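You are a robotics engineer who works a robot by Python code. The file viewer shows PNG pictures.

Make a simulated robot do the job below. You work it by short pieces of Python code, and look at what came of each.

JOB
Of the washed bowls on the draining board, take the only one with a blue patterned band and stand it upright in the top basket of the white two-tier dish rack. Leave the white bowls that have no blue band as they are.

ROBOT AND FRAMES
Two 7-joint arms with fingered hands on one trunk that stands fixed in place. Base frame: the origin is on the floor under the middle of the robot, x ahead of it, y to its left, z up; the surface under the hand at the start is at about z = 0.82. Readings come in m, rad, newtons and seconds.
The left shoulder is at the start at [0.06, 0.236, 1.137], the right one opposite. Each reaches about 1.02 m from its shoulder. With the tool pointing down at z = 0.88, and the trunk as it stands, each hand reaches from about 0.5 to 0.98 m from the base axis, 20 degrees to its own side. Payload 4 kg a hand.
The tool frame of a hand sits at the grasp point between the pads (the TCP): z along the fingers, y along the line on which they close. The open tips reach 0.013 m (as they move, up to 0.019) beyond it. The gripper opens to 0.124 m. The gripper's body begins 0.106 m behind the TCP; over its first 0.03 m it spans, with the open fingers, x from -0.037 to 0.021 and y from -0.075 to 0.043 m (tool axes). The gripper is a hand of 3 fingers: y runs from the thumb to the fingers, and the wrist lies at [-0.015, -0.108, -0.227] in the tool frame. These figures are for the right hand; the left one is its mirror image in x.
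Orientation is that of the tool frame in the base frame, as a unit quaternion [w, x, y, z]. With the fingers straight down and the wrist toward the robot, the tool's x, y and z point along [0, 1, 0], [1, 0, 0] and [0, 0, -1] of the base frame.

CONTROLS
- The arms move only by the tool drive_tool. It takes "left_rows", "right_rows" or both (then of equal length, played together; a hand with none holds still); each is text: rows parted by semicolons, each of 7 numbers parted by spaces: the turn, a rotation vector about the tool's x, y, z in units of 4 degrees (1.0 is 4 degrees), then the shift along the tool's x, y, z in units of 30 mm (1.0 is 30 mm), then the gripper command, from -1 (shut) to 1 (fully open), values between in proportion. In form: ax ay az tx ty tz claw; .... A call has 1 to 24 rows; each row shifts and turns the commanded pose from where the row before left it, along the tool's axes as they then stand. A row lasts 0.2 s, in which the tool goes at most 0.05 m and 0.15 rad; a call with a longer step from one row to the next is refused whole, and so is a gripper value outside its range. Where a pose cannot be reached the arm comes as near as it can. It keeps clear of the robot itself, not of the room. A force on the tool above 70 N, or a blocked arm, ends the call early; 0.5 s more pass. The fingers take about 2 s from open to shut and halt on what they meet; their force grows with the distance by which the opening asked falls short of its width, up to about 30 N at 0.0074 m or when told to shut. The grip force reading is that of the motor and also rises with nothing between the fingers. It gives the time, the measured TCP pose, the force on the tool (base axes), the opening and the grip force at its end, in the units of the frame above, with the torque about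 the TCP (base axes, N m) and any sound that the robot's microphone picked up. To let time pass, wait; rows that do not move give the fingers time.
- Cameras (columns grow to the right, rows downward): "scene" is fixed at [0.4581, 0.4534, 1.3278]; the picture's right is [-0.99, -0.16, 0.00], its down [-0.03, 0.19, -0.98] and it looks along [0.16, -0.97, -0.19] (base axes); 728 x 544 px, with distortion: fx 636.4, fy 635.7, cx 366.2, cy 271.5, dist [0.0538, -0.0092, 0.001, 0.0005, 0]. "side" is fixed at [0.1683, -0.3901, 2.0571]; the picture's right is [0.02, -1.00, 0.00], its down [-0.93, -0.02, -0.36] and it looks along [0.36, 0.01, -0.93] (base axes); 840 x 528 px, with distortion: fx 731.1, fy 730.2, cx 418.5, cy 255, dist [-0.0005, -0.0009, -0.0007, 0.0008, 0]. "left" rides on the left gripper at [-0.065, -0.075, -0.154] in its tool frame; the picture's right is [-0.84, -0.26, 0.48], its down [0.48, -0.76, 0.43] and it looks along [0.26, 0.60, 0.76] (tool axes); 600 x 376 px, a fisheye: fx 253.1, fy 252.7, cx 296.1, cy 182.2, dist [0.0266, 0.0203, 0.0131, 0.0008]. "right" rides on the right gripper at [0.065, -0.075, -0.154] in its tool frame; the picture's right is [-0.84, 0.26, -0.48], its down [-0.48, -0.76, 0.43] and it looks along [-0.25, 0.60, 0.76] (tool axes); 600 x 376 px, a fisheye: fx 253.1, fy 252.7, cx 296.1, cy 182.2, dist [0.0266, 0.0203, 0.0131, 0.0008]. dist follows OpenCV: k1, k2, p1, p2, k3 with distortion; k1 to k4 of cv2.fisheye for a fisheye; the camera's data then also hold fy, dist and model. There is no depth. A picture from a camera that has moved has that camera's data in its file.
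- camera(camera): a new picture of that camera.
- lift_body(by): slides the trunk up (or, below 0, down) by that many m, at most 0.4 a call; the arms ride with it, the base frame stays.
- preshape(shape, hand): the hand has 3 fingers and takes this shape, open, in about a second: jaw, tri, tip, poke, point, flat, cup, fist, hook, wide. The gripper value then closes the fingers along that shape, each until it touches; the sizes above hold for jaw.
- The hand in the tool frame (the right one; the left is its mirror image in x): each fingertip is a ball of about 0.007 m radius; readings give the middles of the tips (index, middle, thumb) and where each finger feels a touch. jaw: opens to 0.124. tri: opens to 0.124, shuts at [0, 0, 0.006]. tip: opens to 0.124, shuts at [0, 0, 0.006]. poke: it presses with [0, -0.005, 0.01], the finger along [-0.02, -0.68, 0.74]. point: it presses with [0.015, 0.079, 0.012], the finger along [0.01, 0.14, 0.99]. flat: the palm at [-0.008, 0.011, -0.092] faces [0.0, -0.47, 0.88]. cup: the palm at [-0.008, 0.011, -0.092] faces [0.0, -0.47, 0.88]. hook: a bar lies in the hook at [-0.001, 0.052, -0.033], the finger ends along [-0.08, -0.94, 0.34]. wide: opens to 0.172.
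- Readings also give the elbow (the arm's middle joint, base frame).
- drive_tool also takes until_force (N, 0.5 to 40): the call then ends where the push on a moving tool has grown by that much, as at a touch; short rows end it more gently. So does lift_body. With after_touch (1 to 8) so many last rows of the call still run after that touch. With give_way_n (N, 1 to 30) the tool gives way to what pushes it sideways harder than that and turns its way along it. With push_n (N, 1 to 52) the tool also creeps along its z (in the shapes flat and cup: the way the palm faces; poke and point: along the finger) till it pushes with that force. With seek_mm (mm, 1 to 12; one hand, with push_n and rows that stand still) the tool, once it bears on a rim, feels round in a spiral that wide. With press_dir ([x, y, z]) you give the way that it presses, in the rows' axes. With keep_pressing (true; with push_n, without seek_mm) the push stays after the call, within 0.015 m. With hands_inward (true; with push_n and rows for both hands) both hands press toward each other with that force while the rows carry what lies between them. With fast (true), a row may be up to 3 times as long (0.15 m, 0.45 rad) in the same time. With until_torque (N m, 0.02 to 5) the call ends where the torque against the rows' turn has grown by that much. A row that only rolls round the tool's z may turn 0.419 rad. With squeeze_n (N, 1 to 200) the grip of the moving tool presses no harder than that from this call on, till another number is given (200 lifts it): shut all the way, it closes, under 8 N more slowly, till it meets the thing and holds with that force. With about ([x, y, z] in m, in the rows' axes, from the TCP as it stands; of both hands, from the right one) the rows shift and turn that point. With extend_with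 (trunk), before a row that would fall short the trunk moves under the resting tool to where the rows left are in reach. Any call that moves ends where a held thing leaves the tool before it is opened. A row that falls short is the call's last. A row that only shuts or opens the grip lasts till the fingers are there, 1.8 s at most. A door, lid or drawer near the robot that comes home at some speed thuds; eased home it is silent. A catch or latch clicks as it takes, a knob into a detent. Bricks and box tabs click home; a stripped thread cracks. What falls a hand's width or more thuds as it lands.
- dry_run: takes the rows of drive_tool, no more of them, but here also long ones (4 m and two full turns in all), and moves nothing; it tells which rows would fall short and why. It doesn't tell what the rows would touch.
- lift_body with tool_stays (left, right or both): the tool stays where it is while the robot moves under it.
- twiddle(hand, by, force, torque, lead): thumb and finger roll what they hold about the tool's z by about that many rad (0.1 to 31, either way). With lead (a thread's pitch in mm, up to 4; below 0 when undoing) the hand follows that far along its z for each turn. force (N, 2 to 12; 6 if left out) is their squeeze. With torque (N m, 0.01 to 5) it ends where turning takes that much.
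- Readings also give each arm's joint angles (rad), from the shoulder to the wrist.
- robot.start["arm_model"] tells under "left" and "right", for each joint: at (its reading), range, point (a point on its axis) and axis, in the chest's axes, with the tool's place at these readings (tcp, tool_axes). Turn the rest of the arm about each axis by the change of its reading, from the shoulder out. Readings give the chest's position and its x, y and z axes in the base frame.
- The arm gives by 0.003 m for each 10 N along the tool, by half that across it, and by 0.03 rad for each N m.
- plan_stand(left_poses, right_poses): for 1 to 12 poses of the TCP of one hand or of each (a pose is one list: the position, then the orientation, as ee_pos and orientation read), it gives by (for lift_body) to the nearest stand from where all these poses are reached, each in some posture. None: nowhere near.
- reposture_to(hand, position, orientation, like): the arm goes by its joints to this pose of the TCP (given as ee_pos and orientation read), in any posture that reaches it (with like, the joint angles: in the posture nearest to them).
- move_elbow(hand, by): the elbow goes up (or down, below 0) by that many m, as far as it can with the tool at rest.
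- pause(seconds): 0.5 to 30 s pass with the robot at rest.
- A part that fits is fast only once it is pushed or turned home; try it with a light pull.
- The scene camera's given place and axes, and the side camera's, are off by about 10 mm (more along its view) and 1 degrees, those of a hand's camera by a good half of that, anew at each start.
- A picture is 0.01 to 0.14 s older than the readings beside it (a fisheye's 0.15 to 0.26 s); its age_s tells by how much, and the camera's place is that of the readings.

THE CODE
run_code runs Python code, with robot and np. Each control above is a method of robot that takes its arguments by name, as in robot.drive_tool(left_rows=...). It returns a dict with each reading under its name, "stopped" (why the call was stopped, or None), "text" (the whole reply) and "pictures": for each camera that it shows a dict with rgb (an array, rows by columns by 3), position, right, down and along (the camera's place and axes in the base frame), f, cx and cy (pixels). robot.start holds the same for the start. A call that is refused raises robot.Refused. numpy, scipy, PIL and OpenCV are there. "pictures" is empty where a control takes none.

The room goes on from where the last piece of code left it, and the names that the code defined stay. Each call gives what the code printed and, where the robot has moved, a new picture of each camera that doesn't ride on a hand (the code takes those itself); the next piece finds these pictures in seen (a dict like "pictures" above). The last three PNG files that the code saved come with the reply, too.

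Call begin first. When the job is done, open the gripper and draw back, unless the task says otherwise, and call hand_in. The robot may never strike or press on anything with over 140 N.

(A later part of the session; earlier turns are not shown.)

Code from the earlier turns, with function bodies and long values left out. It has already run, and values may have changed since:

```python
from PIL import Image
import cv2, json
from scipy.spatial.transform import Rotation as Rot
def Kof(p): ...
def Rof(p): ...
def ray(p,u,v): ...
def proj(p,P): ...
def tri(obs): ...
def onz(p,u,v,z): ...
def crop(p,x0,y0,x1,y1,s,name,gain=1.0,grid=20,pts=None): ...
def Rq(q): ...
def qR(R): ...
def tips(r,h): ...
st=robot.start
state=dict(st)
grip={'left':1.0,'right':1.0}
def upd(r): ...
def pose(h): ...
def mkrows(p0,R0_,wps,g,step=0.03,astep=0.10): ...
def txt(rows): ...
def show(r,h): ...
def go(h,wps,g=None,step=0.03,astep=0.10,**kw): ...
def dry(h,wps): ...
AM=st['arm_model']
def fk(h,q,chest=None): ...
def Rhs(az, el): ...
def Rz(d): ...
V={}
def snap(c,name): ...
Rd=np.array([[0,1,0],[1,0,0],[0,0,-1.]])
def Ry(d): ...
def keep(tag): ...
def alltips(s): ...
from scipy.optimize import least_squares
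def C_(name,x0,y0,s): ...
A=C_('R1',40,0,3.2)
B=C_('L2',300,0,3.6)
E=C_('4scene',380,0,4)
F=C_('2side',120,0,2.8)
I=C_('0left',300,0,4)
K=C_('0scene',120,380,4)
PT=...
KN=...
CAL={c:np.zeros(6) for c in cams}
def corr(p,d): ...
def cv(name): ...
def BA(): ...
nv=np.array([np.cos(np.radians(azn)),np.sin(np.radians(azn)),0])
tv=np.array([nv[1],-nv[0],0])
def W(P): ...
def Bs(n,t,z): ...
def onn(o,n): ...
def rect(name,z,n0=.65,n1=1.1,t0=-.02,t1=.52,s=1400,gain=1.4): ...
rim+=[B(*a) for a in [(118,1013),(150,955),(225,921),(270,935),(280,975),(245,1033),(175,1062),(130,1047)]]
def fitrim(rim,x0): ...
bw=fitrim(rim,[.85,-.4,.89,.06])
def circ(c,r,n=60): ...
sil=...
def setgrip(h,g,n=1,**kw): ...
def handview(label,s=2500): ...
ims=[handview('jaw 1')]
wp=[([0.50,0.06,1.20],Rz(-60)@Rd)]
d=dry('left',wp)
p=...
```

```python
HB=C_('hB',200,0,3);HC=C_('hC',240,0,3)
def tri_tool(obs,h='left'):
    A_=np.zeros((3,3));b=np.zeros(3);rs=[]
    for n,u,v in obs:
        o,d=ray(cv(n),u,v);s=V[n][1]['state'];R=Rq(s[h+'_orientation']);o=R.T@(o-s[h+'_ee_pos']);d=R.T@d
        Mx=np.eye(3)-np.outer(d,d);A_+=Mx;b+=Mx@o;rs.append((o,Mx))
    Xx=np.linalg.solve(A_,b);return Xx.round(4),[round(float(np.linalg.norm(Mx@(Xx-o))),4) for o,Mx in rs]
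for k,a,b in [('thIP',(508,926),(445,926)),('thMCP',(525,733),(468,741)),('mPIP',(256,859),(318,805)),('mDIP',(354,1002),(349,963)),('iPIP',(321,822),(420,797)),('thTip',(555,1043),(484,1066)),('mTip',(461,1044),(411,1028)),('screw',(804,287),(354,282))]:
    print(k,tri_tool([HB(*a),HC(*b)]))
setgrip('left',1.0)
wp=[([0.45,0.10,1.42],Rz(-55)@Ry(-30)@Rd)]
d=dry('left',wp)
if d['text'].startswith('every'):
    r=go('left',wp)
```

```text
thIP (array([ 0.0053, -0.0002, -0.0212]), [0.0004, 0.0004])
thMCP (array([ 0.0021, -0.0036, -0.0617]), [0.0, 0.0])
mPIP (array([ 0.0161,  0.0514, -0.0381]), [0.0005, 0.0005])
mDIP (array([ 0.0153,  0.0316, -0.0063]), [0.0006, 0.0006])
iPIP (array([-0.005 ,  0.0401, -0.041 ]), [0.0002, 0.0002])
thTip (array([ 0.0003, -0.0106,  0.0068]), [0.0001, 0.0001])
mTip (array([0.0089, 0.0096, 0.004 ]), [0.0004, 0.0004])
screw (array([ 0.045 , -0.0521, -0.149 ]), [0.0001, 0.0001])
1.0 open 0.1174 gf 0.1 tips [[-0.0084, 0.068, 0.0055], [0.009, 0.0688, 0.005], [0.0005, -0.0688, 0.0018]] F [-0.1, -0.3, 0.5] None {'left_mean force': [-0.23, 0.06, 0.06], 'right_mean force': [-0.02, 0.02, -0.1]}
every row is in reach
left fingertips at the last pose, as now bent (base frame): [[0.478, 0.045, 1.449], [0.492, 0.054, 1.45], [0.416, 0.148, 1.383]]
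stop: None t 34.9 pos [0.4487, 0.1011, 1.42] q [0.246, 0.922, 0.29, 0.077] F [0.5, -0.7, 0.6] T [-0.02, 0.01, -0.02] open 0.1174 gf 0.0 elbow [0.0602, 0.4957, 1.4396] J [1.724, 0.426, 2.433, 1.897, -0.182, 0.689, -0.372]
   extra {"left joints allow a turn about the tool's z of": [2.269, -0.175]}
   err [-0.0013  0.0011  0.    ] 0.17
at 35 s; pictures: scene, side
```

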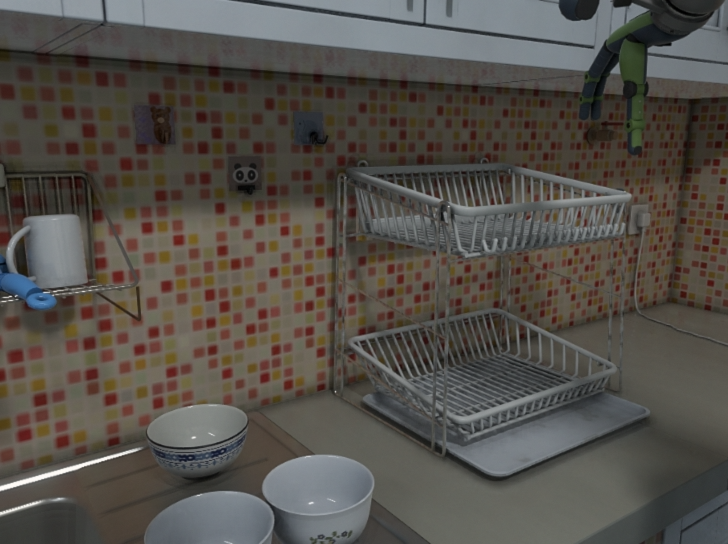

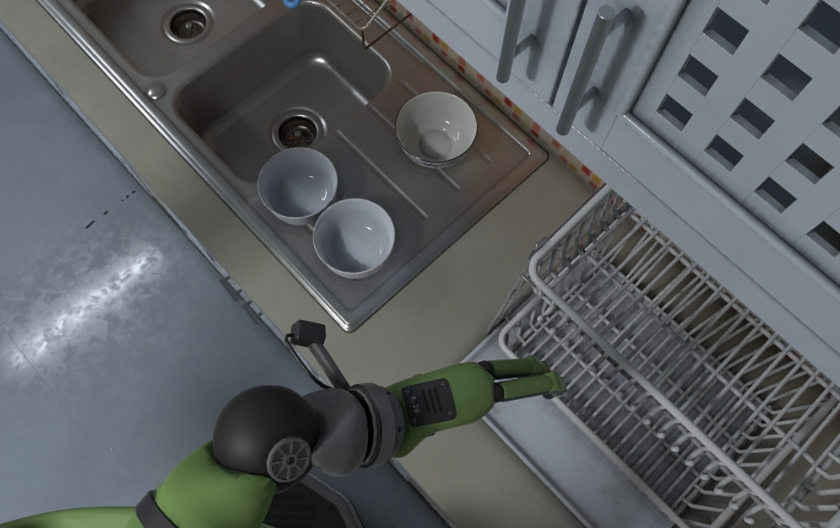

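```python
wr=fitrim([K(*a) for a in [(568,432),(610,362),(700,314),(810,297),(920,315),(1000,368),(1017,412),(985,470),(900,520),(780,541),(660,525),(590,483)]]+[F(*a) for a in [(541,660),(570,590),(660,555),(735,585),(769,655),(735,735),(655,765),(575,735)]]+[B(*a) for a in [(282,1195),(320,1122),(415,1077),(485,1115),(498,1175),(450,1250),(375,1279),(305,1250)]],[.63,-.27,.9,.07])
wl=fitrim([K(*a) for a in [(97,635),(150,545),(270,470),(420,443),(550,470),(617,555)]]+[F(*a) for a in [(385,515),(415,445),(500,411),(575,438),(609,500),(575,580),(495,611),(415,580)]]+[I(*a) for a in [(230,700),(265,632),(335,603),(400,632),(422,685),(390,752),(322,778),(255,755)]],[.73,-.16,.9,.07])
def Rg(az,pitch): return Rz(az)@Ry(-pitch)@Rd
lo,hi=np.array(AM['right']['range']).T
def ik(p,R,q0,w=0.02):
    def res(q):
        a,b,_=fk('right',q);return np.r_[(a-p)*10,Rot.from_matrix(R.T@b).as_rotvec()*3,w*(q-q0)]
    s=least_squares(res,np.clip(q0,lo+1e-3,hi-1e-3),bounds=(lo,hi));return s.x,np.linalg.norm(s.fun[:6])
def seg(a,b,r0,r1,n=6): return [(np.array(a)+(np.array(b)-np.array(a))*u,r0+(r1-r0)*u) for u in np.linspace(0,1,n)]
def handsph(o=0.006):
    e=(o-.006)/2
    S=seg((0,-.01-e,.008),(.003,-.7*e,-.021),.007,.009,3)+seg((.003,-.7*e,-.021),(.009,-.004-.45*e,-.062),.009,.013,4)+seg((.009,-.004-.45*e,-.062),(.012,-.015,-.105),.013,.017,4)
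    for x in(-.01,.011):
        S+=seg((x,.01+e,.005),(x,.032+e,-.006),.007,.008,3)+seg((x,.032+e,-.006),(x,.052+.7*e,-.038),.008,.009,3)+seg((x,.052+.7*e,-.038),(x,.04,-.097),.009,.012,4)
    for x in(-.02,.003): S+=seg((x,.03,-.103),(x,-.04,-.137),.014,.02,5)
    ax=np.array([0,.602,.798]);u=np.array([1,0,0]);v=np.cross(ax,u)
    for dd in(-.008,.012):
        for a in np.linspace(0,2*np.pi,12,endpoint=False): S.append((np.array([-.015,-.055,-.154])+dd*ax+.029*(np.cos(a)*u+np.sin(a)*v),.008))
    S+=seg((-.015,-.072,-.18),(-.015,-.108,-.227),.035,.047,3)
    S+=seg((.02,-.06,-.155),(.065,-.075,-.154),.01,.01,3)+[(np.array([.069,-.081,-.162]),.022),(np.array([.06,-.095,-.185]),.008)]
    return np.array([s[0] for s in S]),np.array([s[1] for s in S])
def dbox(P,a,b):
    d=np.maximum(np.array(a)-P,P-np.array(b));return np.linalg.norm(np.maximum(d,0),axis=1)+np.minimum(d.max(1),0)
def dseg(P,a,b):
    a,b=np.array(a),np.array(b);u=np.clip((P-a)@(b-a)/((b-a)@(b-a)),0,1);return np.linalg.norm(P-a-u[:,None]*(b-a),axis=1)
def clear(P,r):
    w=np.stack([P@nv,P@tv,P[:,2]],-1);o={}
    o['cab']=dbox(w,(.7285,-2,1.44),(1.1,2,2.2));o['handle']=dbox(w,(.685,-.07,1.52),(.73,.02,1.75))
    o['counter']=dbox(w,(.44,-2,0),(1.1,2,.826));o['wall']=1.03-w[:,0]
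    o['rackF']=dbox(w,(.675,.03,.83),(.705,.48,1.226))
    o['rackL']=np.minimum(dbox(w,(.69,.015,.83),(1.03,.055,1.226)),dseg(w,(.69,.03,1.222),(1.02,.03,1.264))-.01)
    o['rackR']=dseg(w,(.69,.48,1.222),(1.02,.48,1.264))-.01
    o['floor']=dbox(w,(.7,.03,1.14),(1.0,.48,1.156));o['shelf']=dbox(w,(.74,-1.2,1.09),(1.05,-.40,1.33))
    for k,b in(('wr',wr),('wl',wl)):
        d=np.c_[np.linalg.norm(P[:,:2]-b[:2],axis=1)-b[3],P[:,2]-b[2]];o[k]=np.linalg.norm(np.maximum(d,0),axis=1)+np.minimum(d.max(1),0)
    return {k:round(float((v-r).min()),3) for k,v in o.items()}
def handclear(p,R,o=.006):
    P,r=handsph(o);return clear(P@R.T+p,r)
def armclear(q):
    _,_,J_=fk('right',q);S=seg(J_[1],J_[3],.07,.065,10)+seg(J_[3],J_[4],.065,.06,4)+seg(J_[4],J_[5],.06,.047,10)
    return clear(np.array([s[0] for s in S]),np.array([s[1] for s in S]))
def small(d,th=.08): return {k:v for k,v in d.items() if v<th}
PITCH=37;DEP=.029;RW=.0645
def gpose(c,az,pitch=PITCH):
    R=Rg(az,pitch);f=Rz(az)@[1,0,0]
    return np.array(c)-RW*f-[0,0,DEP]-R@[0,0,.006],R
rng=np.random.default_rng(0)
for name,(p,R) in {'pick-15':gpose(bw[:3],-15),'pick-30':gpose(bw[:3],-30),'place':gpose(Bs(.845,.2,1.229),-45),'place-60':gpose(Bs(.845,.25,1.229),-55)}.items():
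    print(name,p.round(3),small(handclear(p,R,.06)))
    for q0 in ([0,1,0,1.3,0,0,0],[.6,1,-.6,1.3,0,0,0],[-.6,1,.6,1.3,0,0,0],[1,-.9,.5,2.2,-.6,.9,.9],[-1,-.9,-.5,2.2,.6,.9,-.9]):
        q,e=ik(p,R,np.array(q0,float));print('  ',q.round(2),round(e,3),'elbow',fk('right',q)[2][3].round(2),small(armclear(q)))
```

```text
[ 0.6316 -0.2686  0.8984  0.0698] [ 0.0007 -0.0015  0.0002  0.0022  0.0015  0.0005  0.0008 -0.0005  0.0002
  0.0013  0.0022  0.0017  0.0001  0.0003 -0.0015 -0.002  -0.0004  0.0011
  0.0003 -0.0004  0.001  -0.0019  0.0015 -0.0016 -0.0018 -0.0024 -0.0006
 -0.0011]
[ 0.7293 -0.1642  0.8964  0.0702] [ 0.0016 -0.001   0.0005  0.0005 -0.0007 -0.0011  0.0013  0.0019 -0.0002
 -0.002  -0.0008 -0.0006 -0.0006 -0.0008 -0.0006 -0.0014  0.0014  0.
  0.002   0.0024 -0.0003 -0.0016]
pick-15 [ 0.786 -0.39   0.87 ] {'counter': 0.008, 'wr': 0.03, 'wl': 0.069}
   [ 0.1   0.92 -0.25  1.8   0.05 -0.95 -0.16] 0.0 elbow [ 0.4  -0.35  1.32] {'wr': 0.046}
   [ 0.05  0.93 -0.32  1.8   0.05 -0.94 -0.1 ] 0.0 elbow [ 0.4  -0.33  1.32] {'wr': 0.046}
   [ 0.15  0.91 -0.19  1.8   0.05 -0.95 -0.21] 0.0 elbow [ 0.39 -0.36  1.32] {'rackF': 0.075, 'rackL': 0.074, 'wr': 0.046}
   [ 0.3   0.9   0.    1.8   0.05 -0.95 -0.36] 0.001 elbow [ 0.38 -0.4   1.31] {'rackF': 0.044, 'rackL': 0.046, 'floor': 0.074, 'wr': 0.046}
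   [-2.03 -1.47 -1.92  1.8  -0.   -0.98 -1.59] 0.001 elbow [ 0.27 -0.56  1.05] {'rackF': -0.018, 'rackL': -0.003, 'floor': 0.075, 'wr': 0.046}
pick-30 [ 0.793 -0.373  0.87 ] {'counter': 0.008, 'wr': 0.022, 'wl': 0.033}
   [-0.11  1.01 -0.37  1.75  0.53 -0.96 -0.23] 0.0 elbow [ 0.42 -0.27  1.32] {'wr': 0.041}
   [-0.18  1.03 -0.46  1.75  0.54 -0.93 -0.17] 0.0 elbow [ 0.42 -0.25  1.32] {'wr': 0.041}
   [-0.05  0.99 -0.29  1.75  0.52 -0.99 -0.29] 0.0 elbow [ 0.41 -0.29  1.31] {'wr': 0.041}
   [ 0.53  1.04  0.48  1.75 -2.8   1.22  2.32] 0.001 elbow [ 0.38 -0.45  1.24] {'rackF': 0.015, 'rackL': 0.02, 'floor': 0.046, 'wr': 0.041}
   [-2.2  -1.47 -1.99  1.75  0.03 -1.34 -1.45] 0.001 elbow [ 0.32 -0.52  1.06] {'rackF': -0.015, 'rackL': -0.001, 'floor': 0.063, 'wr': 0.041}
place [ 0.405 -0.692  1.205] {'rackF': 0.016, 'floor': 0.013}
   [ 0.56 -0.28 -0.29  2.25 -0.03 -0.38 -0.3 ] 0.0 elbow [-0.01 -0.34  1.52] {}
   [ 0.59 -0.28 -0.26  2.25 -0.05 -0.39 -0.27] 0.0 elbow [-0.   -0.34  1.52] {}
   [ 0.52 -0.28 -0.32  2.25 -0.01 -0.38 -0.33] 0.0 elbow [-0.01 -0.34  1.51] {}
   [ 1.41 -0.29  0.4   2.25 -0.48 -0.45  0.3 ] 0.001 elbow [ 0.06 -0.29  1.53] {}
   [-0.23 -0.47 -0.84  2.25  0.58 -0.49 -1.12] 0.0 elbow [-0.09 -0.42  1.46] {}
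place-60 [ 0.379 -0.72   1.205] {'rackF': 0.018, 'floor': 0.013}
   [ 0.69 -0.27 -0.18  2.25  0.28 -0.45 -0.5 ] 0.0 elbow [ 0.   -0.33  1.52] {}
   [ 0.73 -0.26 -0.15  2.25  0.26 -0.44 -0.48] 0.001 elbow [ 0.01 -0.33  1.52] {}
   [ 0.65 -0.27 -0.22  2.25  0.3  -0.45 -0.53] 0.0 elbow [ 0.   -0.34  1.52] {}
   [ 1.73 -0.35  0.64  2.25 -0.29 -0.45  0.27] 0.001 elbow [ 0.1  -0.27  1.53] {}
   [-0.17 -0.44 -0.81  2.25  0.68 -0.62 -1.12] 0.0 elbow [-0.08 -0.41  1.47] {}
at 35 s; pictures: none, as the robot has not moved
```

```python
AZ=-15
pg,RG=gpose(bw[:3],AZ)
ph=np.array([.66,-.31,1.12])
qh,e=ik(ph,RG,np.array([-.1,.3,-.35,2.0,.05,-.6,-.1]));print(qh.round(2),e,fk('right',qh)[2][3])
q0=np.array(state['right_joint angles'])
def jpath(q0,q1,o=.124):
    for u in np.linspace(0,1,11):
        q=q0+(q1-q0)*u;p,R,J_=fk('right',q);print(round(u,1),p.round(3),W(p),'el',J_[3].round(2),small(handclear(p,R,o),.12),small(armclear(q),.12))
jpath(q0,qh)
```

```text
[-0.33  0.24 -0.35  2.28  0.45 -0.77 -0.53] 0.0002699541701360213 [ 0.18757182 -0.33665511  1.50140671]
0.0 [ 0.281 -0.447  1.339] [0.5153 0.1157 1.339 ] el [-0.08 -0.06  1.47] {} {}
0.1 [ 0.332 -0.445  1.321] [0.5494 0.0779 1.3211] el [-0.1  -0.12  1.49] {'cab': 0.107, 'rackF': 0.117} {}
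0.2 [ 0.383 -0.435  1.308] [0.5783 0.0346 1.3076] el [-0.1  -0.18  1.5 ] {'cab': 0.09, 'rackF': 0.09, 'rackL': 0.091} {}
0.3 [ 0.433 -0.42   1.296] [ 0.6031 -0.0108  1.2962] el [-0.09 -0.24  1.51] {'cab': 0.083, 'rackF': 0.083, 'rackL': 0.079} {}
0.4 [ 0.48  -0.404  1.284] [ 0.6249 -0.0562  1.2838] el [-0.07 -0.29  1.51] {'cab': 0.082, 'rackF': 0.11, 'rackL': 0.098} {}
0.5 [ 0.525 -0.386  1.268] [ 0.6441 -0.1003  1.2675] el [-0.04 -0.33  1.51] {'cab': 0.087} {}
0.6 [ 0.566 -0.369  1.246] [ 0.6603 -0.1419  1.2455] el [ 0.   -0.36  1.51] {'cab': 0.1, 'rackF': 0.119} {}
0.7 [ 0.601 -0.351  1.217] [ 0.6727 -0.1796  1.2173] el [ 0.05 -0.37  1.51] {'rackF': 0.113, 'rackL': 0.112} {}
0.8 [ 0.63  -0.334  1.184] [ 0.6809 -0.2115  1.1845] el [ 0.1  -0.38  1.51] {} {}
0.9 [ 0.65 -0.32  1.15] [ 0.6848 -0.2353  1.1504] el [ 0.15 -0.36  1.51] {'shelf': 0.118} {}
1.0 [ 0.66 -0.31  1.12] [ 0.685  -0.2499  1.12  ] el [ 0.19 -0.34  1.5 ] {'shelf': 0.098} {}
at 35 s; pictures: none, as the robot has not moved
```

```python
wp=[([0.46,-0.30,1.30],Rg(-40,30))]
d=dry('right',wp)
if d['text'].startswith('every'):
    r=go('right',wp)
ph=np.array([.68,-.33,1.07])
qh,e=ik(ph,RG,np.array([-.1,.4,-.35,2.1,.2,-.7,-.3]));print(qh.round(2),e,fk('right',qh)[2][3])
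jpath(np.array(state['right_joint angles']),qh)
p=snap('right','R2');crop(p,0,0,600,376,2,'a.png',1.5,grid=40)
```

```text
every row is in reach
right fingertips at the last pose, as now bent (base frame): [[0.513, -0.335, 1.332], [0.502, -0.348, 1.332], [0.415, -0.264, 1.265]]
stop: None t 39.1 pos [0.4607, -0.2993, 1.299] q [0.237, 0.875, 0.408, 0.111] F [0.1, 0.1, 0.5] T [0.02, -0.01, -0.02] open 0.1241 gf 0.1 elbow [-0.0704, -0.083, 1.4879] J [1.009, -0.867, 0.956, 2.3, -0.73, 0.424, 1.197]
   extra {"right joints allow a turn about the tool's z of": [0.0, -4.189]}
   err [ 0.0007  0.0007 -0.001 ] 0.34
[-0.2   0.37 -0.33  2.24  0.29 -0.83 -0.38] 6.630327057104939e-05 [ 0.23766284 -0.33314663  1.48190176]
0.0 [ 0.46  -0.299  1.301] [ 0.5362 -0.1158  1.3009] el [-0.07 -0.08  1.49] {} {}
0.1 [ 0.478 -0.29   1.307] [ 0.5424 -0.1351  1.3071] el [-0.08 -0.14  1.5 ] {} {}
0.2 [ 0.499 -0.284  1.312] [ 0.5532 -0.154   1.3116] el [-0.07 -0.2   1.51] {'cab': 0.11} {}
0.3 [ 0.523 -0.283  1.311] [ 0.5695 -0.1722  1.311 ] el [-0.06 -0.25  1.52] {'cab': 0.096} {}
0.4 [ 0.551 -0.285  1.302] [ 0.5906 -0.1903  1.302 ] el [-0.03 -0.3   1.52] {'cab': 0.085} {}
0.5 [ 0.581 -0.289  1.282] [ 0.615  -0.2086  1.2822] el [ 0.01 -0.34  1.52] {'cab': 0.085} {}
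0.6 [ 0.612 -0.295  1.251] [ 0.6401 -0.2263  1.251 ] el [ 0.05 -0.36  1.52] {'cab': 0.102} {}
0.7 [ 0.639 -0.3    1.21 ] [ 0.6634 -0.2418  1.2096] el [ 0.1  -0.37  1.51] {} {}
0.8 [ 0.661 -0.307  1.162] [ 0.6833 -0.2524  1.1617] el [ 0.15 -0.37  1.5 ] {'shelf': 0.107} {}
0.9 [ 0.674 -0.316  1.113] [ 0.6996 -0.2556  1.1128] el [ 0.19 -0.36  1.49] {'shelf': 0.099} {}
1.0 [ 0.68 -0.33  1.07] [ 0.7133 -0.25    1.07  ] el [ 0.24 -0.33  1.48] {'shelf': 0.098, 'wr': 0.117} {}
at 39 s; pictures: scene, side, a.png
```

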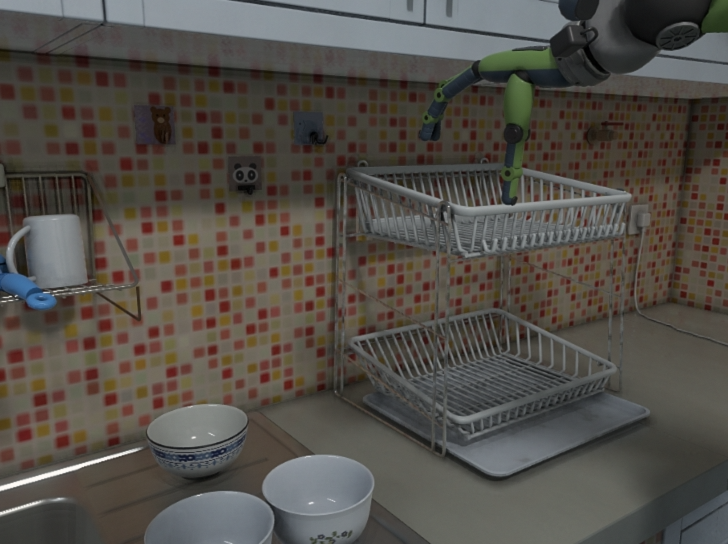

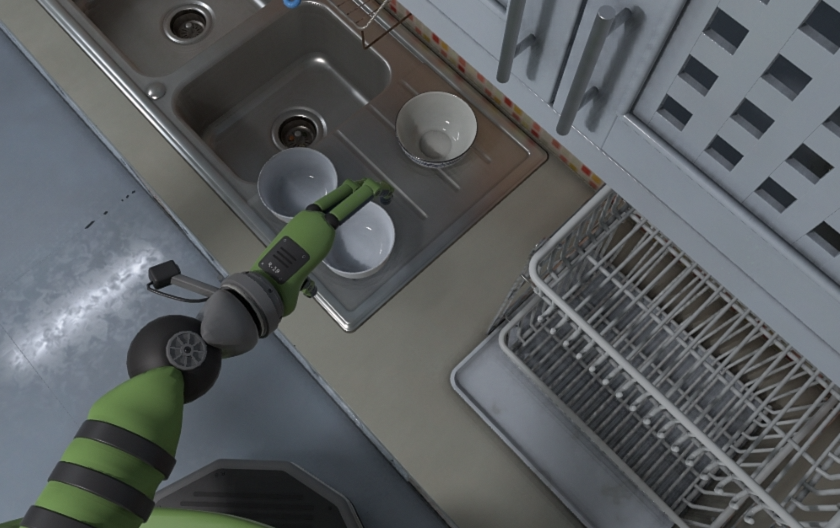

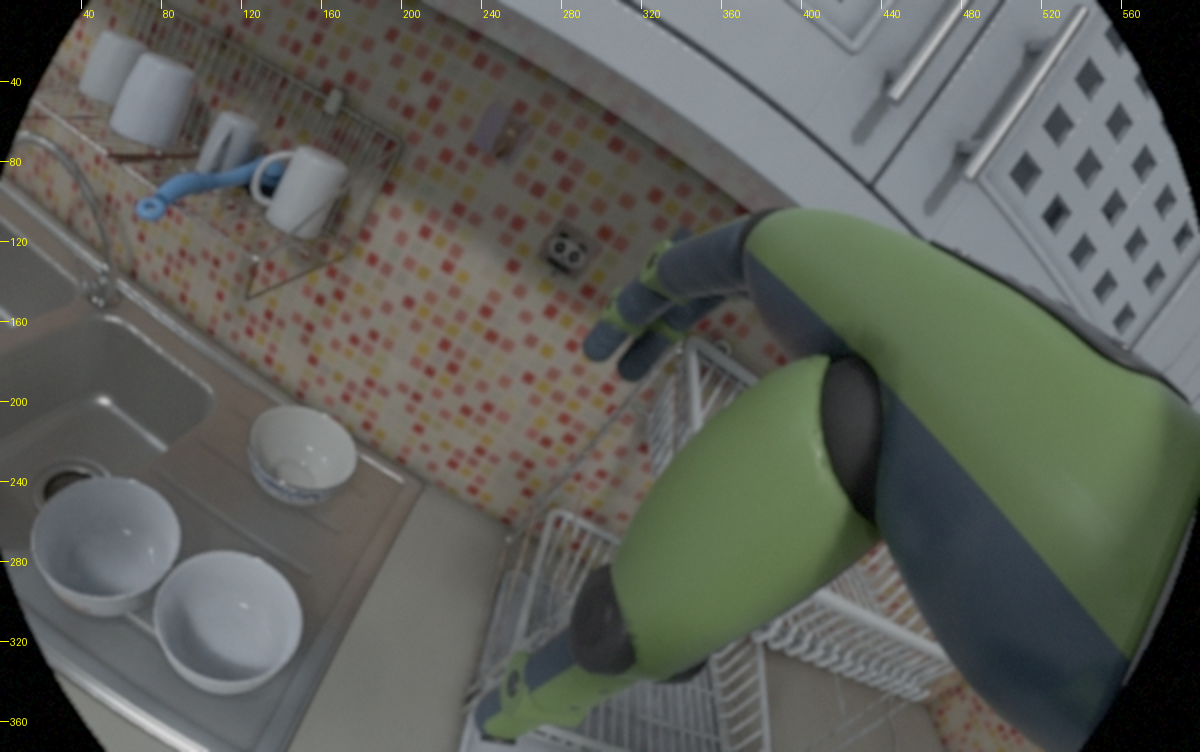

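```python
keep('5')
setgrip('right',0.0)
r=upd(robot.reposture_to(hand='right',position=list(map(float,ph)),orientation=list(map(float,qR(RG))),like=list(map(float,qh))));show(r,'right')
print(small(armclear(np.array(state['right_joint angles'])),.15))
p=snap('right','R3');crop(p,0,0,600,376,2,'a.png',1.5,grid=40,pts=proj(cv('R3'),circ(bw[:3],bw[3])))
```

```text
0.0 open 0.0633 gf 0.1 tips [[0.0074, 0.038, 0.0055], [-0.0083, 0.0381, 0.0044], [-0.0001, -0.0406, 0.0069]] F [-0.2, 0.1, -0.3] None {'left_mean force': [-0.04, 0.19, -0.01], 'right_mean force': [-0.1, -0.05, -0.09]}
stop: None t 48.4 pos [0.6802, -0.331, 1.0702] q [0.252, 0.752, 0.576, 0.195] F [0.0, 0.9, 0.0] T [0.0, 0.0, -0.01] open 0.0633 gf 0.1 elbow [0.2351, -0.3378, 1.4812] J [-0.188, 0.363, -0.304, 2.241, 0.295, -0.84, -0.391]
{}
at 48 s; pictures: scene, side, a.png
```

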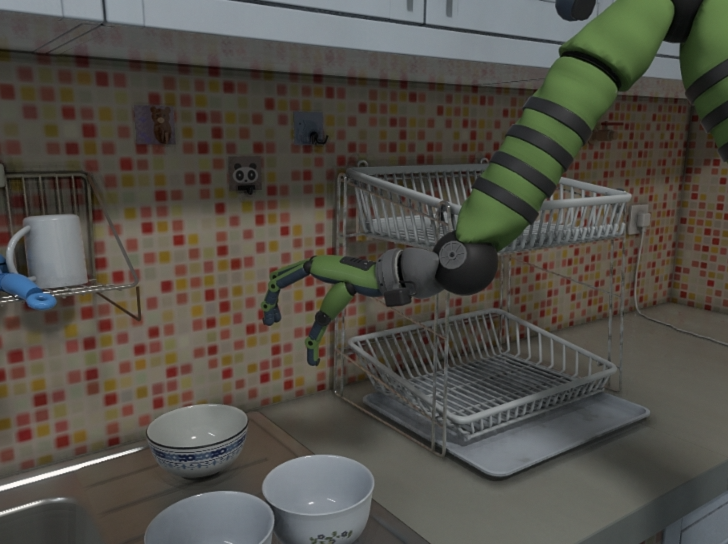

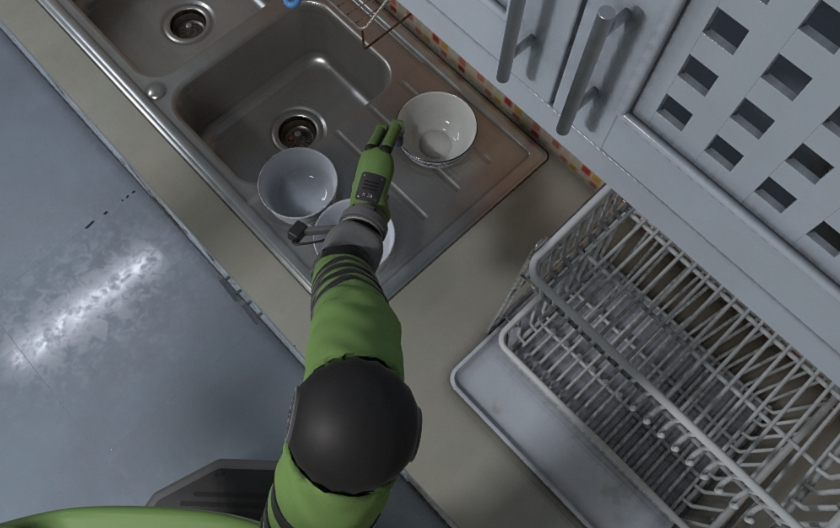

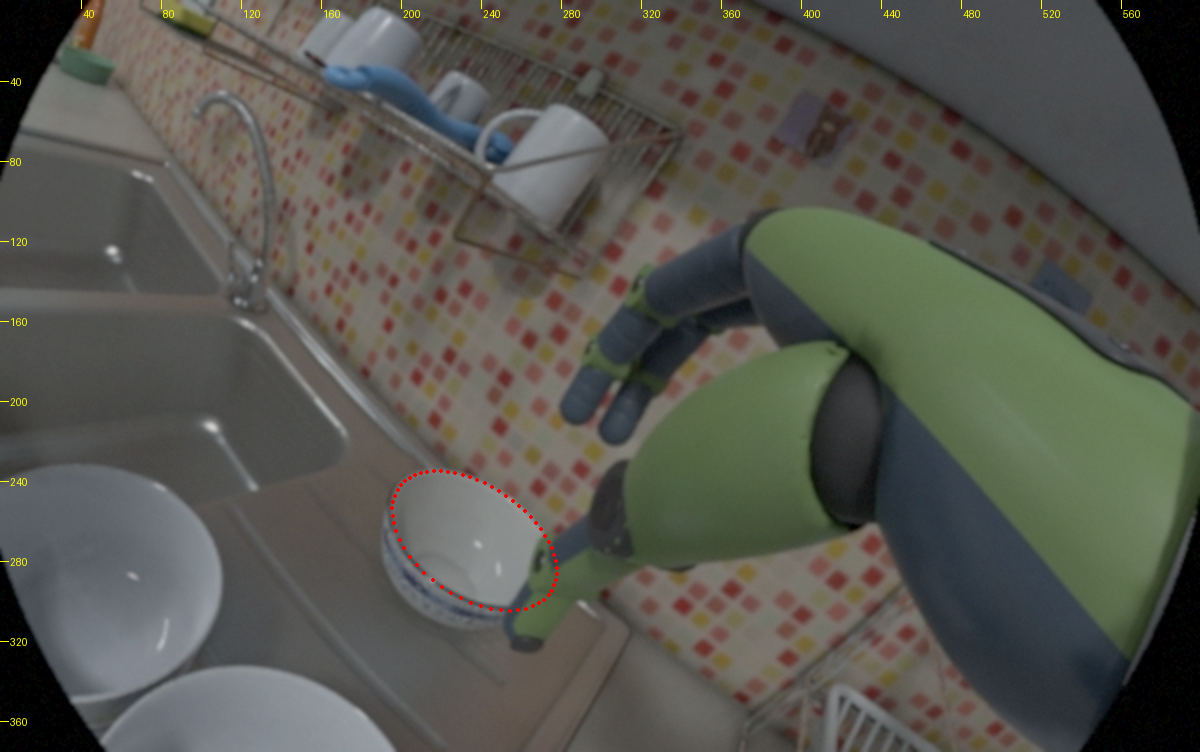

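```python
keep('6')
fA=Rz(AZ)@[1,0,0]
up=np.array([0,0,1.])*np.cos(np.radians(15))-fA*np.sin(np.radians(15))
wp=[(pg+0.09*up,RG)]
d=dry('right',wp+[(pg,RG)])
if d['text'].startswith('every'):
    r=go('right',wp,step=.02)
    print(small(armclear(np.array(state['right_joint angles'])),.15))
    p=snap('right','R4');crop(p,60,100,400,376,4,'a.png',1.5,grid=20,pts=np.r_[proj(cv('R4'),circ(bw[:3],bw[3])),proj(cv('R4'),tips(state,'right'))])
    snap('scene','7scene');crop(V['7scene'][1],120,300,400,544,4,'b.png',1.5,pts=proj(cv('7scene'),tips(state,'right')))
```

```text
every row is in reach
right fingertips at the last pose, as now bent (base frame): [[0.819, -0.39, 0.888], [0.815, -0.406, 0.888], [0.758, -0.382, 0.84]]
stop: None t 52.4 pos [0.7638, -0.3834, 0.9569] q [0.25, 0.753, 0.578, 0.192] F [0.5, -1.0, 0.1] T [-0.02, 0.0, -0.01] open 0.0633 gf 0.1 elbow [0.3462, -0.3461, 1.3927] J [0.014, 0.707, -0.288, 1.944, 0.089, -0.869, -0.199]
   extra {"right joints allow a turn about the tool's z of": [5.76, -5.934]}
   err [ 0.0002  0.0001 -0.0001] 0.26
{'rackF': 0.097, 'rackL': 0.098, 'floor': 0.123, 'wr': 0.134}
at 53 s; pictures: scene, side, a.png, b.png
```

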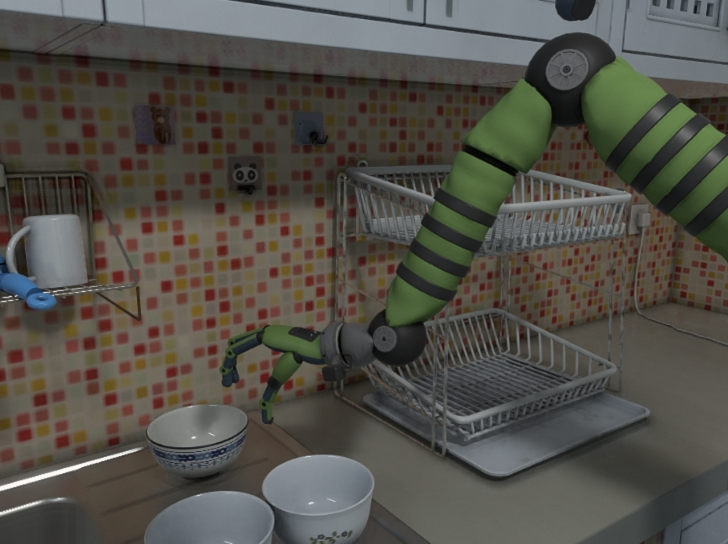

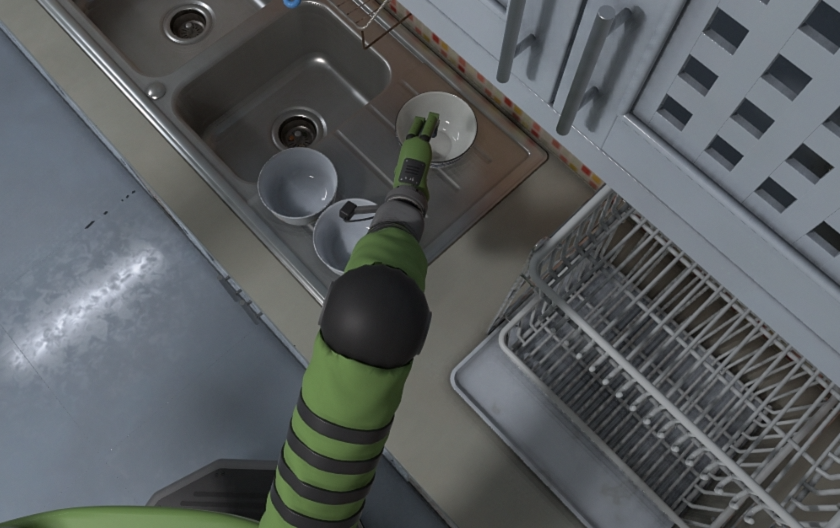

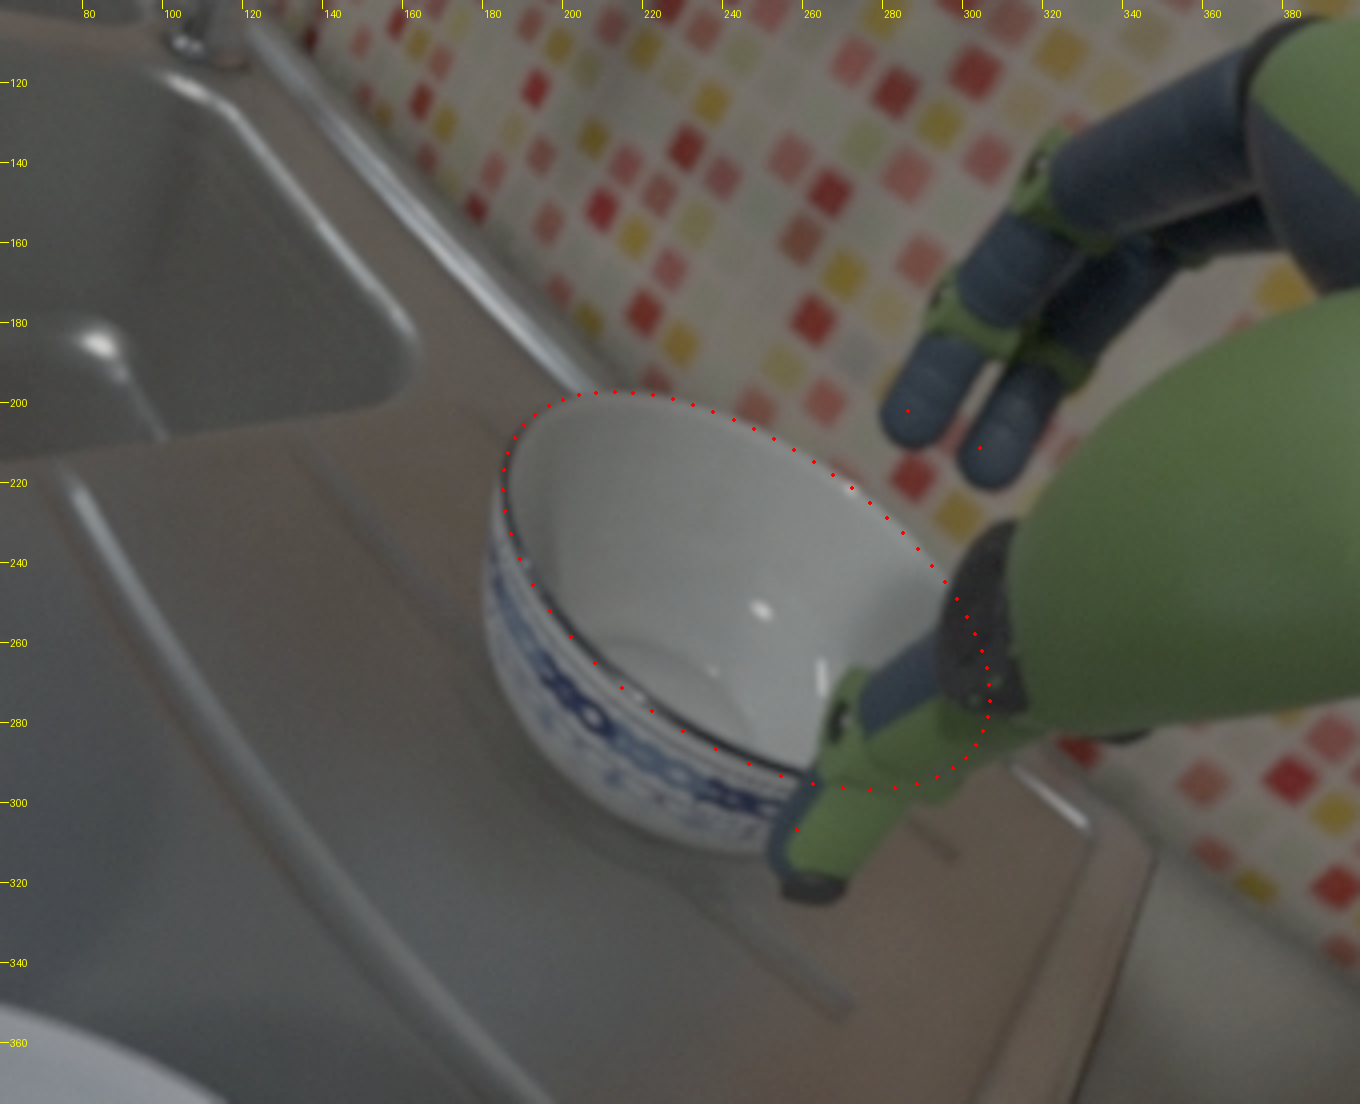

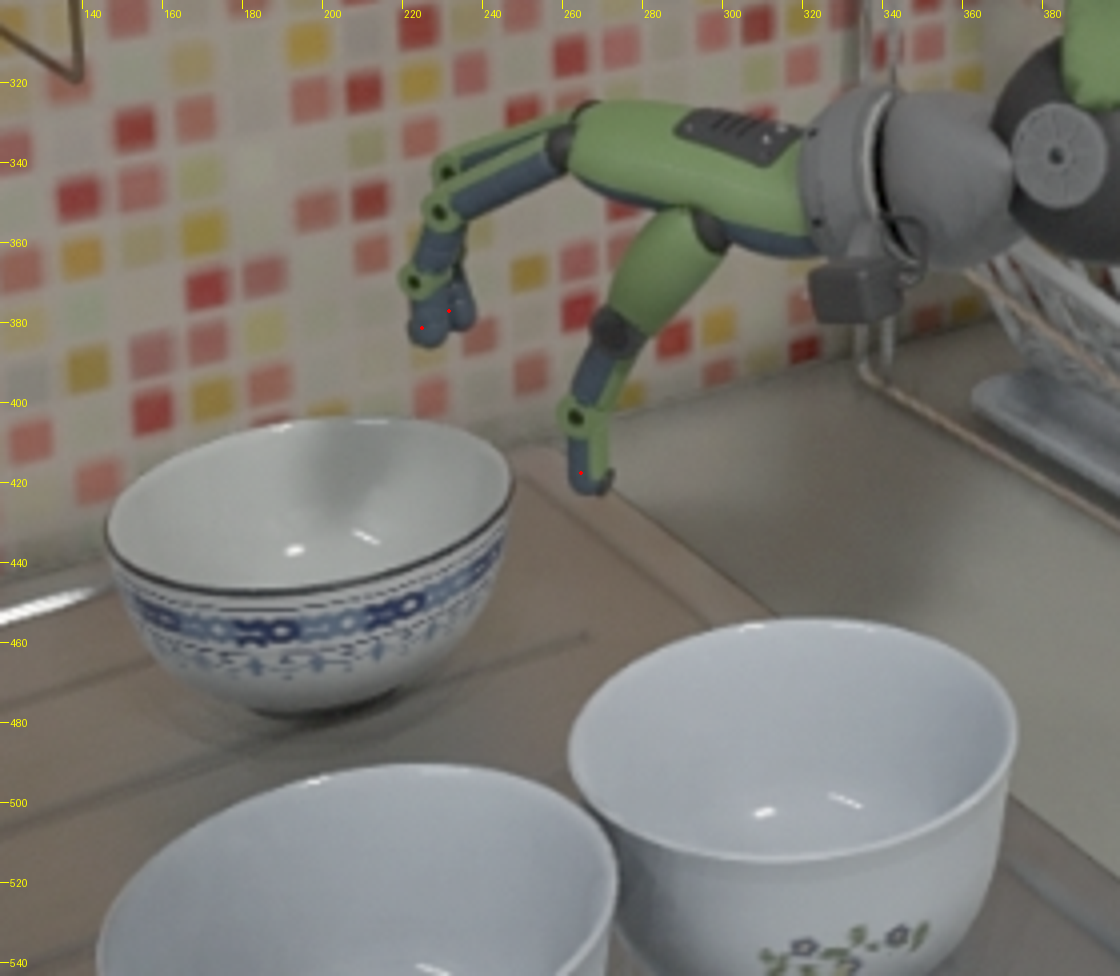

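```python
Q=C_('R4',60,100,4);S7=C_('7scene',120,300,4);R2_=C_('R2',0,0,2);R3_=C_('R3',0,0,2)
KN+=[(S7(428,328),3),(S7(457,310),4),(S7(588,475),5),(Q(915,416),3),(Q(993,458),4)]
PT['sinkB']+=[Q(1158,845),R2_(424,482),R3_(631,627)]
PT['rib3']+=[Q(848,1012),R2_(310,574),R3_(503,685)]
PT['rib2']+=[Q(957,858)]
PT['brk']+=[R2_(247,298),R3_(457,238),S7(78,80)]
PT['pandaL']+=[R2_(559,247)];PT['pandaR']+=[R2_(575,255)]
PT['seam']+=[R2_(874,188)];PT['h1']+=[R2_(895,96)];PT['h2']+=[R2_(972,176)]
V.pop('tmp',None)
X=BA()
rim2=rim+[Q(*a) for a in [(504,480),(520,427),(560,400),(620,392),(700,407),(790,447),(870,500),(935,570),(518,550),(555,615),(610,675),(680,724),(750,759),(800,775)]]*3
bw2=fitrim(rim2,bw)
p=cv('R4');crop(p,160,180,320,330,7,'a.png',1.5,grid=20,pts=np.r_[proj(p,circ(bw2[:3],bw2[3])),proj(p,tips(state,'right'))])
```

```text
pandaL [ 0.8626 -0.6365  1.2637] [0.9 1.2 0.5 1.  3.8]
pandaR [ 0.8478 -0.6542  1.2636] [0.7 1.  0.8 1.2 3.5]
ringL [ 0.669  -0.8038  1.2782] [0.3 0.2 0.6 0.3]
ringR [ 0.4279 -1.0546  1.2763] [0.4 1.5 1.4]
seam [ 0.5297 -0.5003  1.4879] [3.2 0.5 3.7 1.8 0.4 1.9]
h2 [ 0.4776 -0.4996  1.5311] [0.3 1.7 0.7 0.5]
h1 [ 0.5294 -0.4498  1.5305] [1.7 1.9 0.4 1.6]
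doorBR [ 0.2336 -0.8933  1.4968] [0.9 1.3]
sinkB [ 0.841  -0.6291  0.8201] [2.8 0.9 0.5 0.6 3.6 1.8 1.1 1.7 1.7 0.7]
sinkF [ 0.4809 -0.2642  0.8255] [0.9 1.  0.6 0.7 2.2 0.4]
rib3 [ 0.7094 -0.3927  0.8976] [19.9 15.5 16.8  9.1 20.3  4.6]
rib2 [ 0.7642 -0.454   0.8271] [ 3.4  0.2  1.2  0.4  0.7  3.1 40.2]
brk [ 0.8735 -0.2863  1.0957] [0.8 1.6 1.2 0.4 1.8 2.3 1.6 0.3]
lowFL [ 0.4598 -0.5249  0.8801] [0.8 0.9 0.2 0.4 1.3 0.3 2.  1.2]
topFL [ 0.4663 -0.5234  1.2208] [1.5 1.1 3.5 0.9 0.8 2.6]
topFR [ 0.1583 -0.8364  1.2186] [0.4 2.7 1.  0.5]
topBL [ 0.685  -0.7475  1.2647] [0.3 0.3 0.5 0.5]
topBR [ 0.3713 -1.073   1.2623] [0.6 1.  1.1 2.8]
lowFR [ 0.1573 -0.8316  0.8742] [0.3 2.5 0.9 0.9 0.8]
lowBL [ 0.6824 -0.7479  0.9276] [0.3 0.8 0.4 0.5 1.3]
trayFL [ 0.4031 -0.4442  0.8338] [0.8 0.4 0.5 1.6 2.7 0.8 1.8]
floorFL [ 0.4605 -0.5419  1.1487] [0.6 0.3 0.3 1. ]
plateR [ 0.3666 -1.0604  1.161 ] [0.6 0.3 1. ]
2scene 0 [0.4 1.1] | 2scene 1 [-0.7  0.2] | 2scene 2 [-0.3 -1.2] | 2scene 3 [-0.6  1.4] | 2scene 5 [-2.3  1.3] | 4scene 2 [ 1.2 -0.3] | 4scene 3 [-2.1  1.6] | 4scene 4 [-1.4  0.8] | 4scene 5 [-1.4  0.4] | 2side 0 [-0.3  0.8] | 2side 2 [-0.1 -0.4] | 2side 1 [-1.7  1.1] | 0side 0 [1.3 0.8] | 0side 1 [0.7 0.1] | 0side 2 [-0.1 -1.8] | L2 3 [-1.2  0.1] | L3 3 [0.9 1.4] | L3 5 [-0.8  1.1] | 0left 0 [1.3 0.4] | 0left 1 [0.1 0.6] | 0right 3 [ 2.3 -1. ] | 0right 4 [ 2.7 -1.1] | R1 3 [0.5 1.3] | R1 4 [0.6 1.2] | 7scene 3 [0.2 0.9] | 7scene 4 [-0.4  1.2] | 7scene 5 [-0.1  0.4] | R4 3 [ 0.3 -1.8] | R4 4 [-1.8 -3.5] | 
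scene [ 0.8  1.2 -0.9] [ 0.96 -0.22  0.21]
side [-6.6  3.5 -7.6] [ 0.36 -0.44  0.45]
left [-0.6  5.5 -8.5] [-0.21 -0.01 -0.09]
right [ 4.4 -3.6  9. ] [-0.46 -0.12  0.73]
[ 0.8544 -0.408   0.8933  0.0758] [ 0.0011  0.0014  0.0031  0.0049  0.005   0.0048  0.0008 -0.0026 -0.0046
 -0.0072 -0.0062 -0.003  -0.0005  0.0008 -0.0013 -0.0017 -0.0009  0.001
  0.0001 -0.0004 -0.0012 -0.003  -0.0038 -0.0022 -0.0021 -0.0028 -0.0033
 -0.0018  0.0048  0.0012 -0.0005 -0.0037 -0.0052 -0.0073  0.0039  0.0084
  0.004  -0.0004 -0.0034 -0.0027 -0.0027 -0.0006  0.0019  0.0015  0.0002
 -0.001  -0.002  -0.0026 -0.0014 -0.0037  0.0028  0.0034  0.0037  0.0028
  0.0024  0.002   0.0019  0.0015  0.0002 -0.001  -0.002  -0.0026 -0.0014
 -0.0037  0.0028  0.0034  0.0037  0.0028  0.0024  0.002   0.0019  0.0015
  0.0002 -0.001  -0.002  -0.0026 -0.0014 -0.0037  0.0028  0.0034  0.0037
  0.0028  0.0024  0.002 ]
at 53 s; pictures: a.png
```

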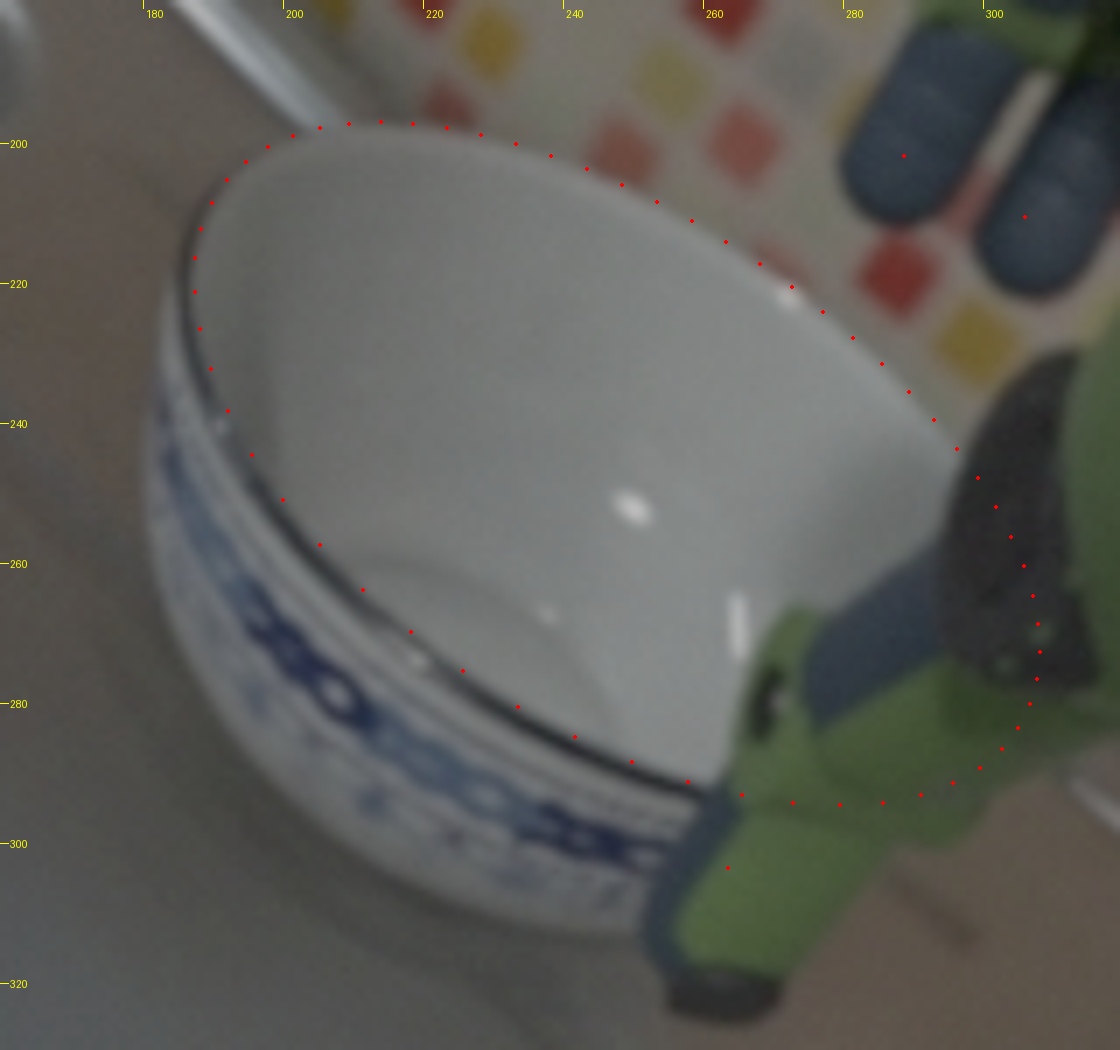

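```python
PT['rib3']=PT['rib3'][:3]+[R2_(310,574)]
PT['rib2']=PT['rib2'][:6]+[Q(848,1012),R3_(503,685)]
PT.pop('doorBR')
KN+=[(Q(812,850),5)]
X=BA()
bw2=fitrim(rim2,bw)
for k in ['seam','h2','pandaL','topFL','topFR','topBL','floorFL']: print(k,W(X[k]))
nc=W(X['seam'])[0];print(onn(E(0,205),nc),onn(E(1280,325),nc),onn(A(680,0),nc))
p=cv('R4');crop(p,160,180,320,330,7,'a.png',1.5,grid=20,pts=np.r_[proj(p,circ(bw2[:3],bw2[3])),proj(p,tips(state,'right'))])
```

```text
pandaL [ 0.8631 -0.6378  1.2606] [0.9 2.  0.8 0.9 4.3]
pandaR [ 0.849  -0.657   1.2605] [0.6 1.4 0.8 0.9 4.2]
ringL [ 0.6695 -0.8058  1.275 ] [0.5 0.6 0.8 0.5]
ringR [ 0.4288 -1.0496  1.274 ] [0.5 2.1 1.2]
seam [ 0.5308 -0.4995  1.4852] [2.4 0.7 2.5 1.2 0.4 1.1]
h2 [ 0.4804 -0.4991  1.5268] [0.2 1.1 0.6 0.7]
h1 [ 0.5314 -0.4494  1.526 ] [1.  0.7 0.  1.7]
sinkB [ 0.8389 -0.6246  0.8216] [1.6 1.6 0.6 1.  4.5 2.  1.4 1.3 1.2 1.2]
sinkF [ 0.4796 -0.2635  0.8242] [0.8 1.2 0.6 0.6 1.7 0.5]
rib3 [ 0.7061 -0.3932  0.8122] [0.2 1.6 1.7 1.2]
rib2 [ 0.7623 -0.4529  0.8211] [0.6 0.8 1.2 0.7 0.1 2.9 1.2 1.5]
brk [ 0.8722 -0.2862  1.0944] [0.5 1.4 0.8 0.2 1.4 1.6 0.4 0.3]
lowFL [ 0.4587 -0.5243  0.8796] [1.  1.  0.4 0.6 0.9 0.4 2.2 1.4]
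topFL [ 0.4662 -0.5222  1.2199] [1.7 1.  5.3 1.1 0.6 2.7]
topFR [ 0.1603 -0.8322  1.2183] [0.4 2.2 0.8 0.6]
topBL [ 0.6856 -0.7499  1.2616] [0.3 0.8 0.8 0.5]
topBR [ 0.3722 -1.0648  1.2604] [0.8 1.2 1.  2.7]
lowFR [ 0.1579 -0.8275  0.875 ] [0.3 2.  0.8 0.7 0.8]
lowBL [ 0.6816 -0.7471  0.9256] [0.4 0.9 0.1 0.3 1. ]
trayFL [ 0.4021 -0.4442  0.8333] [0.6 0.4 0.4 1.2 2.8 0.9 1.7]
floorFL [ 0.4604 -0.5443  1.1469] [0.3 0.1 0.4 0.4]
plateR [ 0.367  -1.0513  1.1604] [0.8 0.4 0.9]
2scene 0 [0.3 0.5] | 2scene 1 [-0.8 -0.5] | 2scene 2 [-0.6 -1.1] | 2scene 3 [-0.2  0.9] | 2scene 5 [-1.5  1.1] | 4scene 2 [1.5 0.2] | 4scene 3 [-1.4  1.2] | 4scene 4 [-0.6  0.4] | 4scene 5 [-0.7  0.4] | 2side 0 [-0.1  0.4] | 2side 2 [-0.1 -0.6] | 2side 1 [-1.5  0.6] | 0side 0 [1.2 0.7] | 0side 1 [ 0.5 -0. ] | 0side 2 [-0.1 -1.3] | L2 3 [-0.8 -0.5] | L3 3 [0.9 0.7] | L3 5 [-0.6  0.6] | 0left 0 [0.8 0.3] | 0left 1 [-0.4  0.6] | 0right 3 [ 2.2 -0.4] | 0right 4 [ 3.  -0.2] | R1 3 [0.4 2. ] | R1 4 [0.9 2.2] | 7scene 3 [-0.5 -0.1] | 7scene 4 [-1.   0.2] | 7scene 5 [-0.8 -0.5] | R4 3 [-0.3 -0.2] | R4 4 [-1.9 -1.7] | R4 5 [-0.9 -3.9] | 
scene [ 1.6 -0.6  0.6] [ 1.13 -0.19  0.37]
side [-7.4  0.7 -5.4] [ 0.58 -0.43  0.42]
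left [-0.6  4.5 -7.4] [ 0.02 -0.12 -0.1 ]
right [ 5.7 -5.3 14.2] [-0.19  0.18  0.85]
[ 0.854  -0.4074  0.8939  0.0747] [ 0.0013 -0.0009 -0.0011  0.0001  0.0009  0.0025  0.0007 -0.0007 -0.001
 -0.0025 -0.0013  0.0014  0.0029  0.0027 -0.0001 -0.0021 -0.0027 -0.0014
 -0.0021 -0.0016 -0.0007 -0.0009 -0.0005  0.0016  0.0015 -0.     -0.0037
 -0.0041  0.0024  0.0007  0.0014 -0.0004 -0.0015 -0.005   0.0029  0.0053
  0.002   0.0002 -0.0006  0.0011  0.0003  0.0004  0.0005  0.001   0.0005
 -0.     -0.0004 -0.0006  0.0009 -0.0015  0.0005  0.0007  0.0007 -0.0002
 -0.0005 -0.0007  0.0005  0.001   0.0005 -0.     -0.0004 -0.0006  0.0009
 -0.0015  0.0005  0.0007  0.0007 -0.0002 -0.0005 -0.0007  0.0005  0.001
  0.0005 -0.     -0.0004 -0.0006  0.0009 -0.0015  0.0005  0.0007  0.0007
 -0.0002 -0.0005 -0.0007]
seam [ 0.7284 -0.0247  1.4852]
h2 [0.6926 0.0108 1.5268]
pandaL [ 1.0607 -0.163   1.2606]
topFL [0.699  0.0372 1.2199]
topFR [0.7034 0.4726 1.2183]
topBL [1.0152 0.0419 1.2616]
floorFL [0.7107 0.0568 1.1469]
[ 0.7284 -0.1016  1.4409] [0.7284 0.718  1.4409] [0.7284 0.083  1.4465]
at 53 s; pictures: a.png
```

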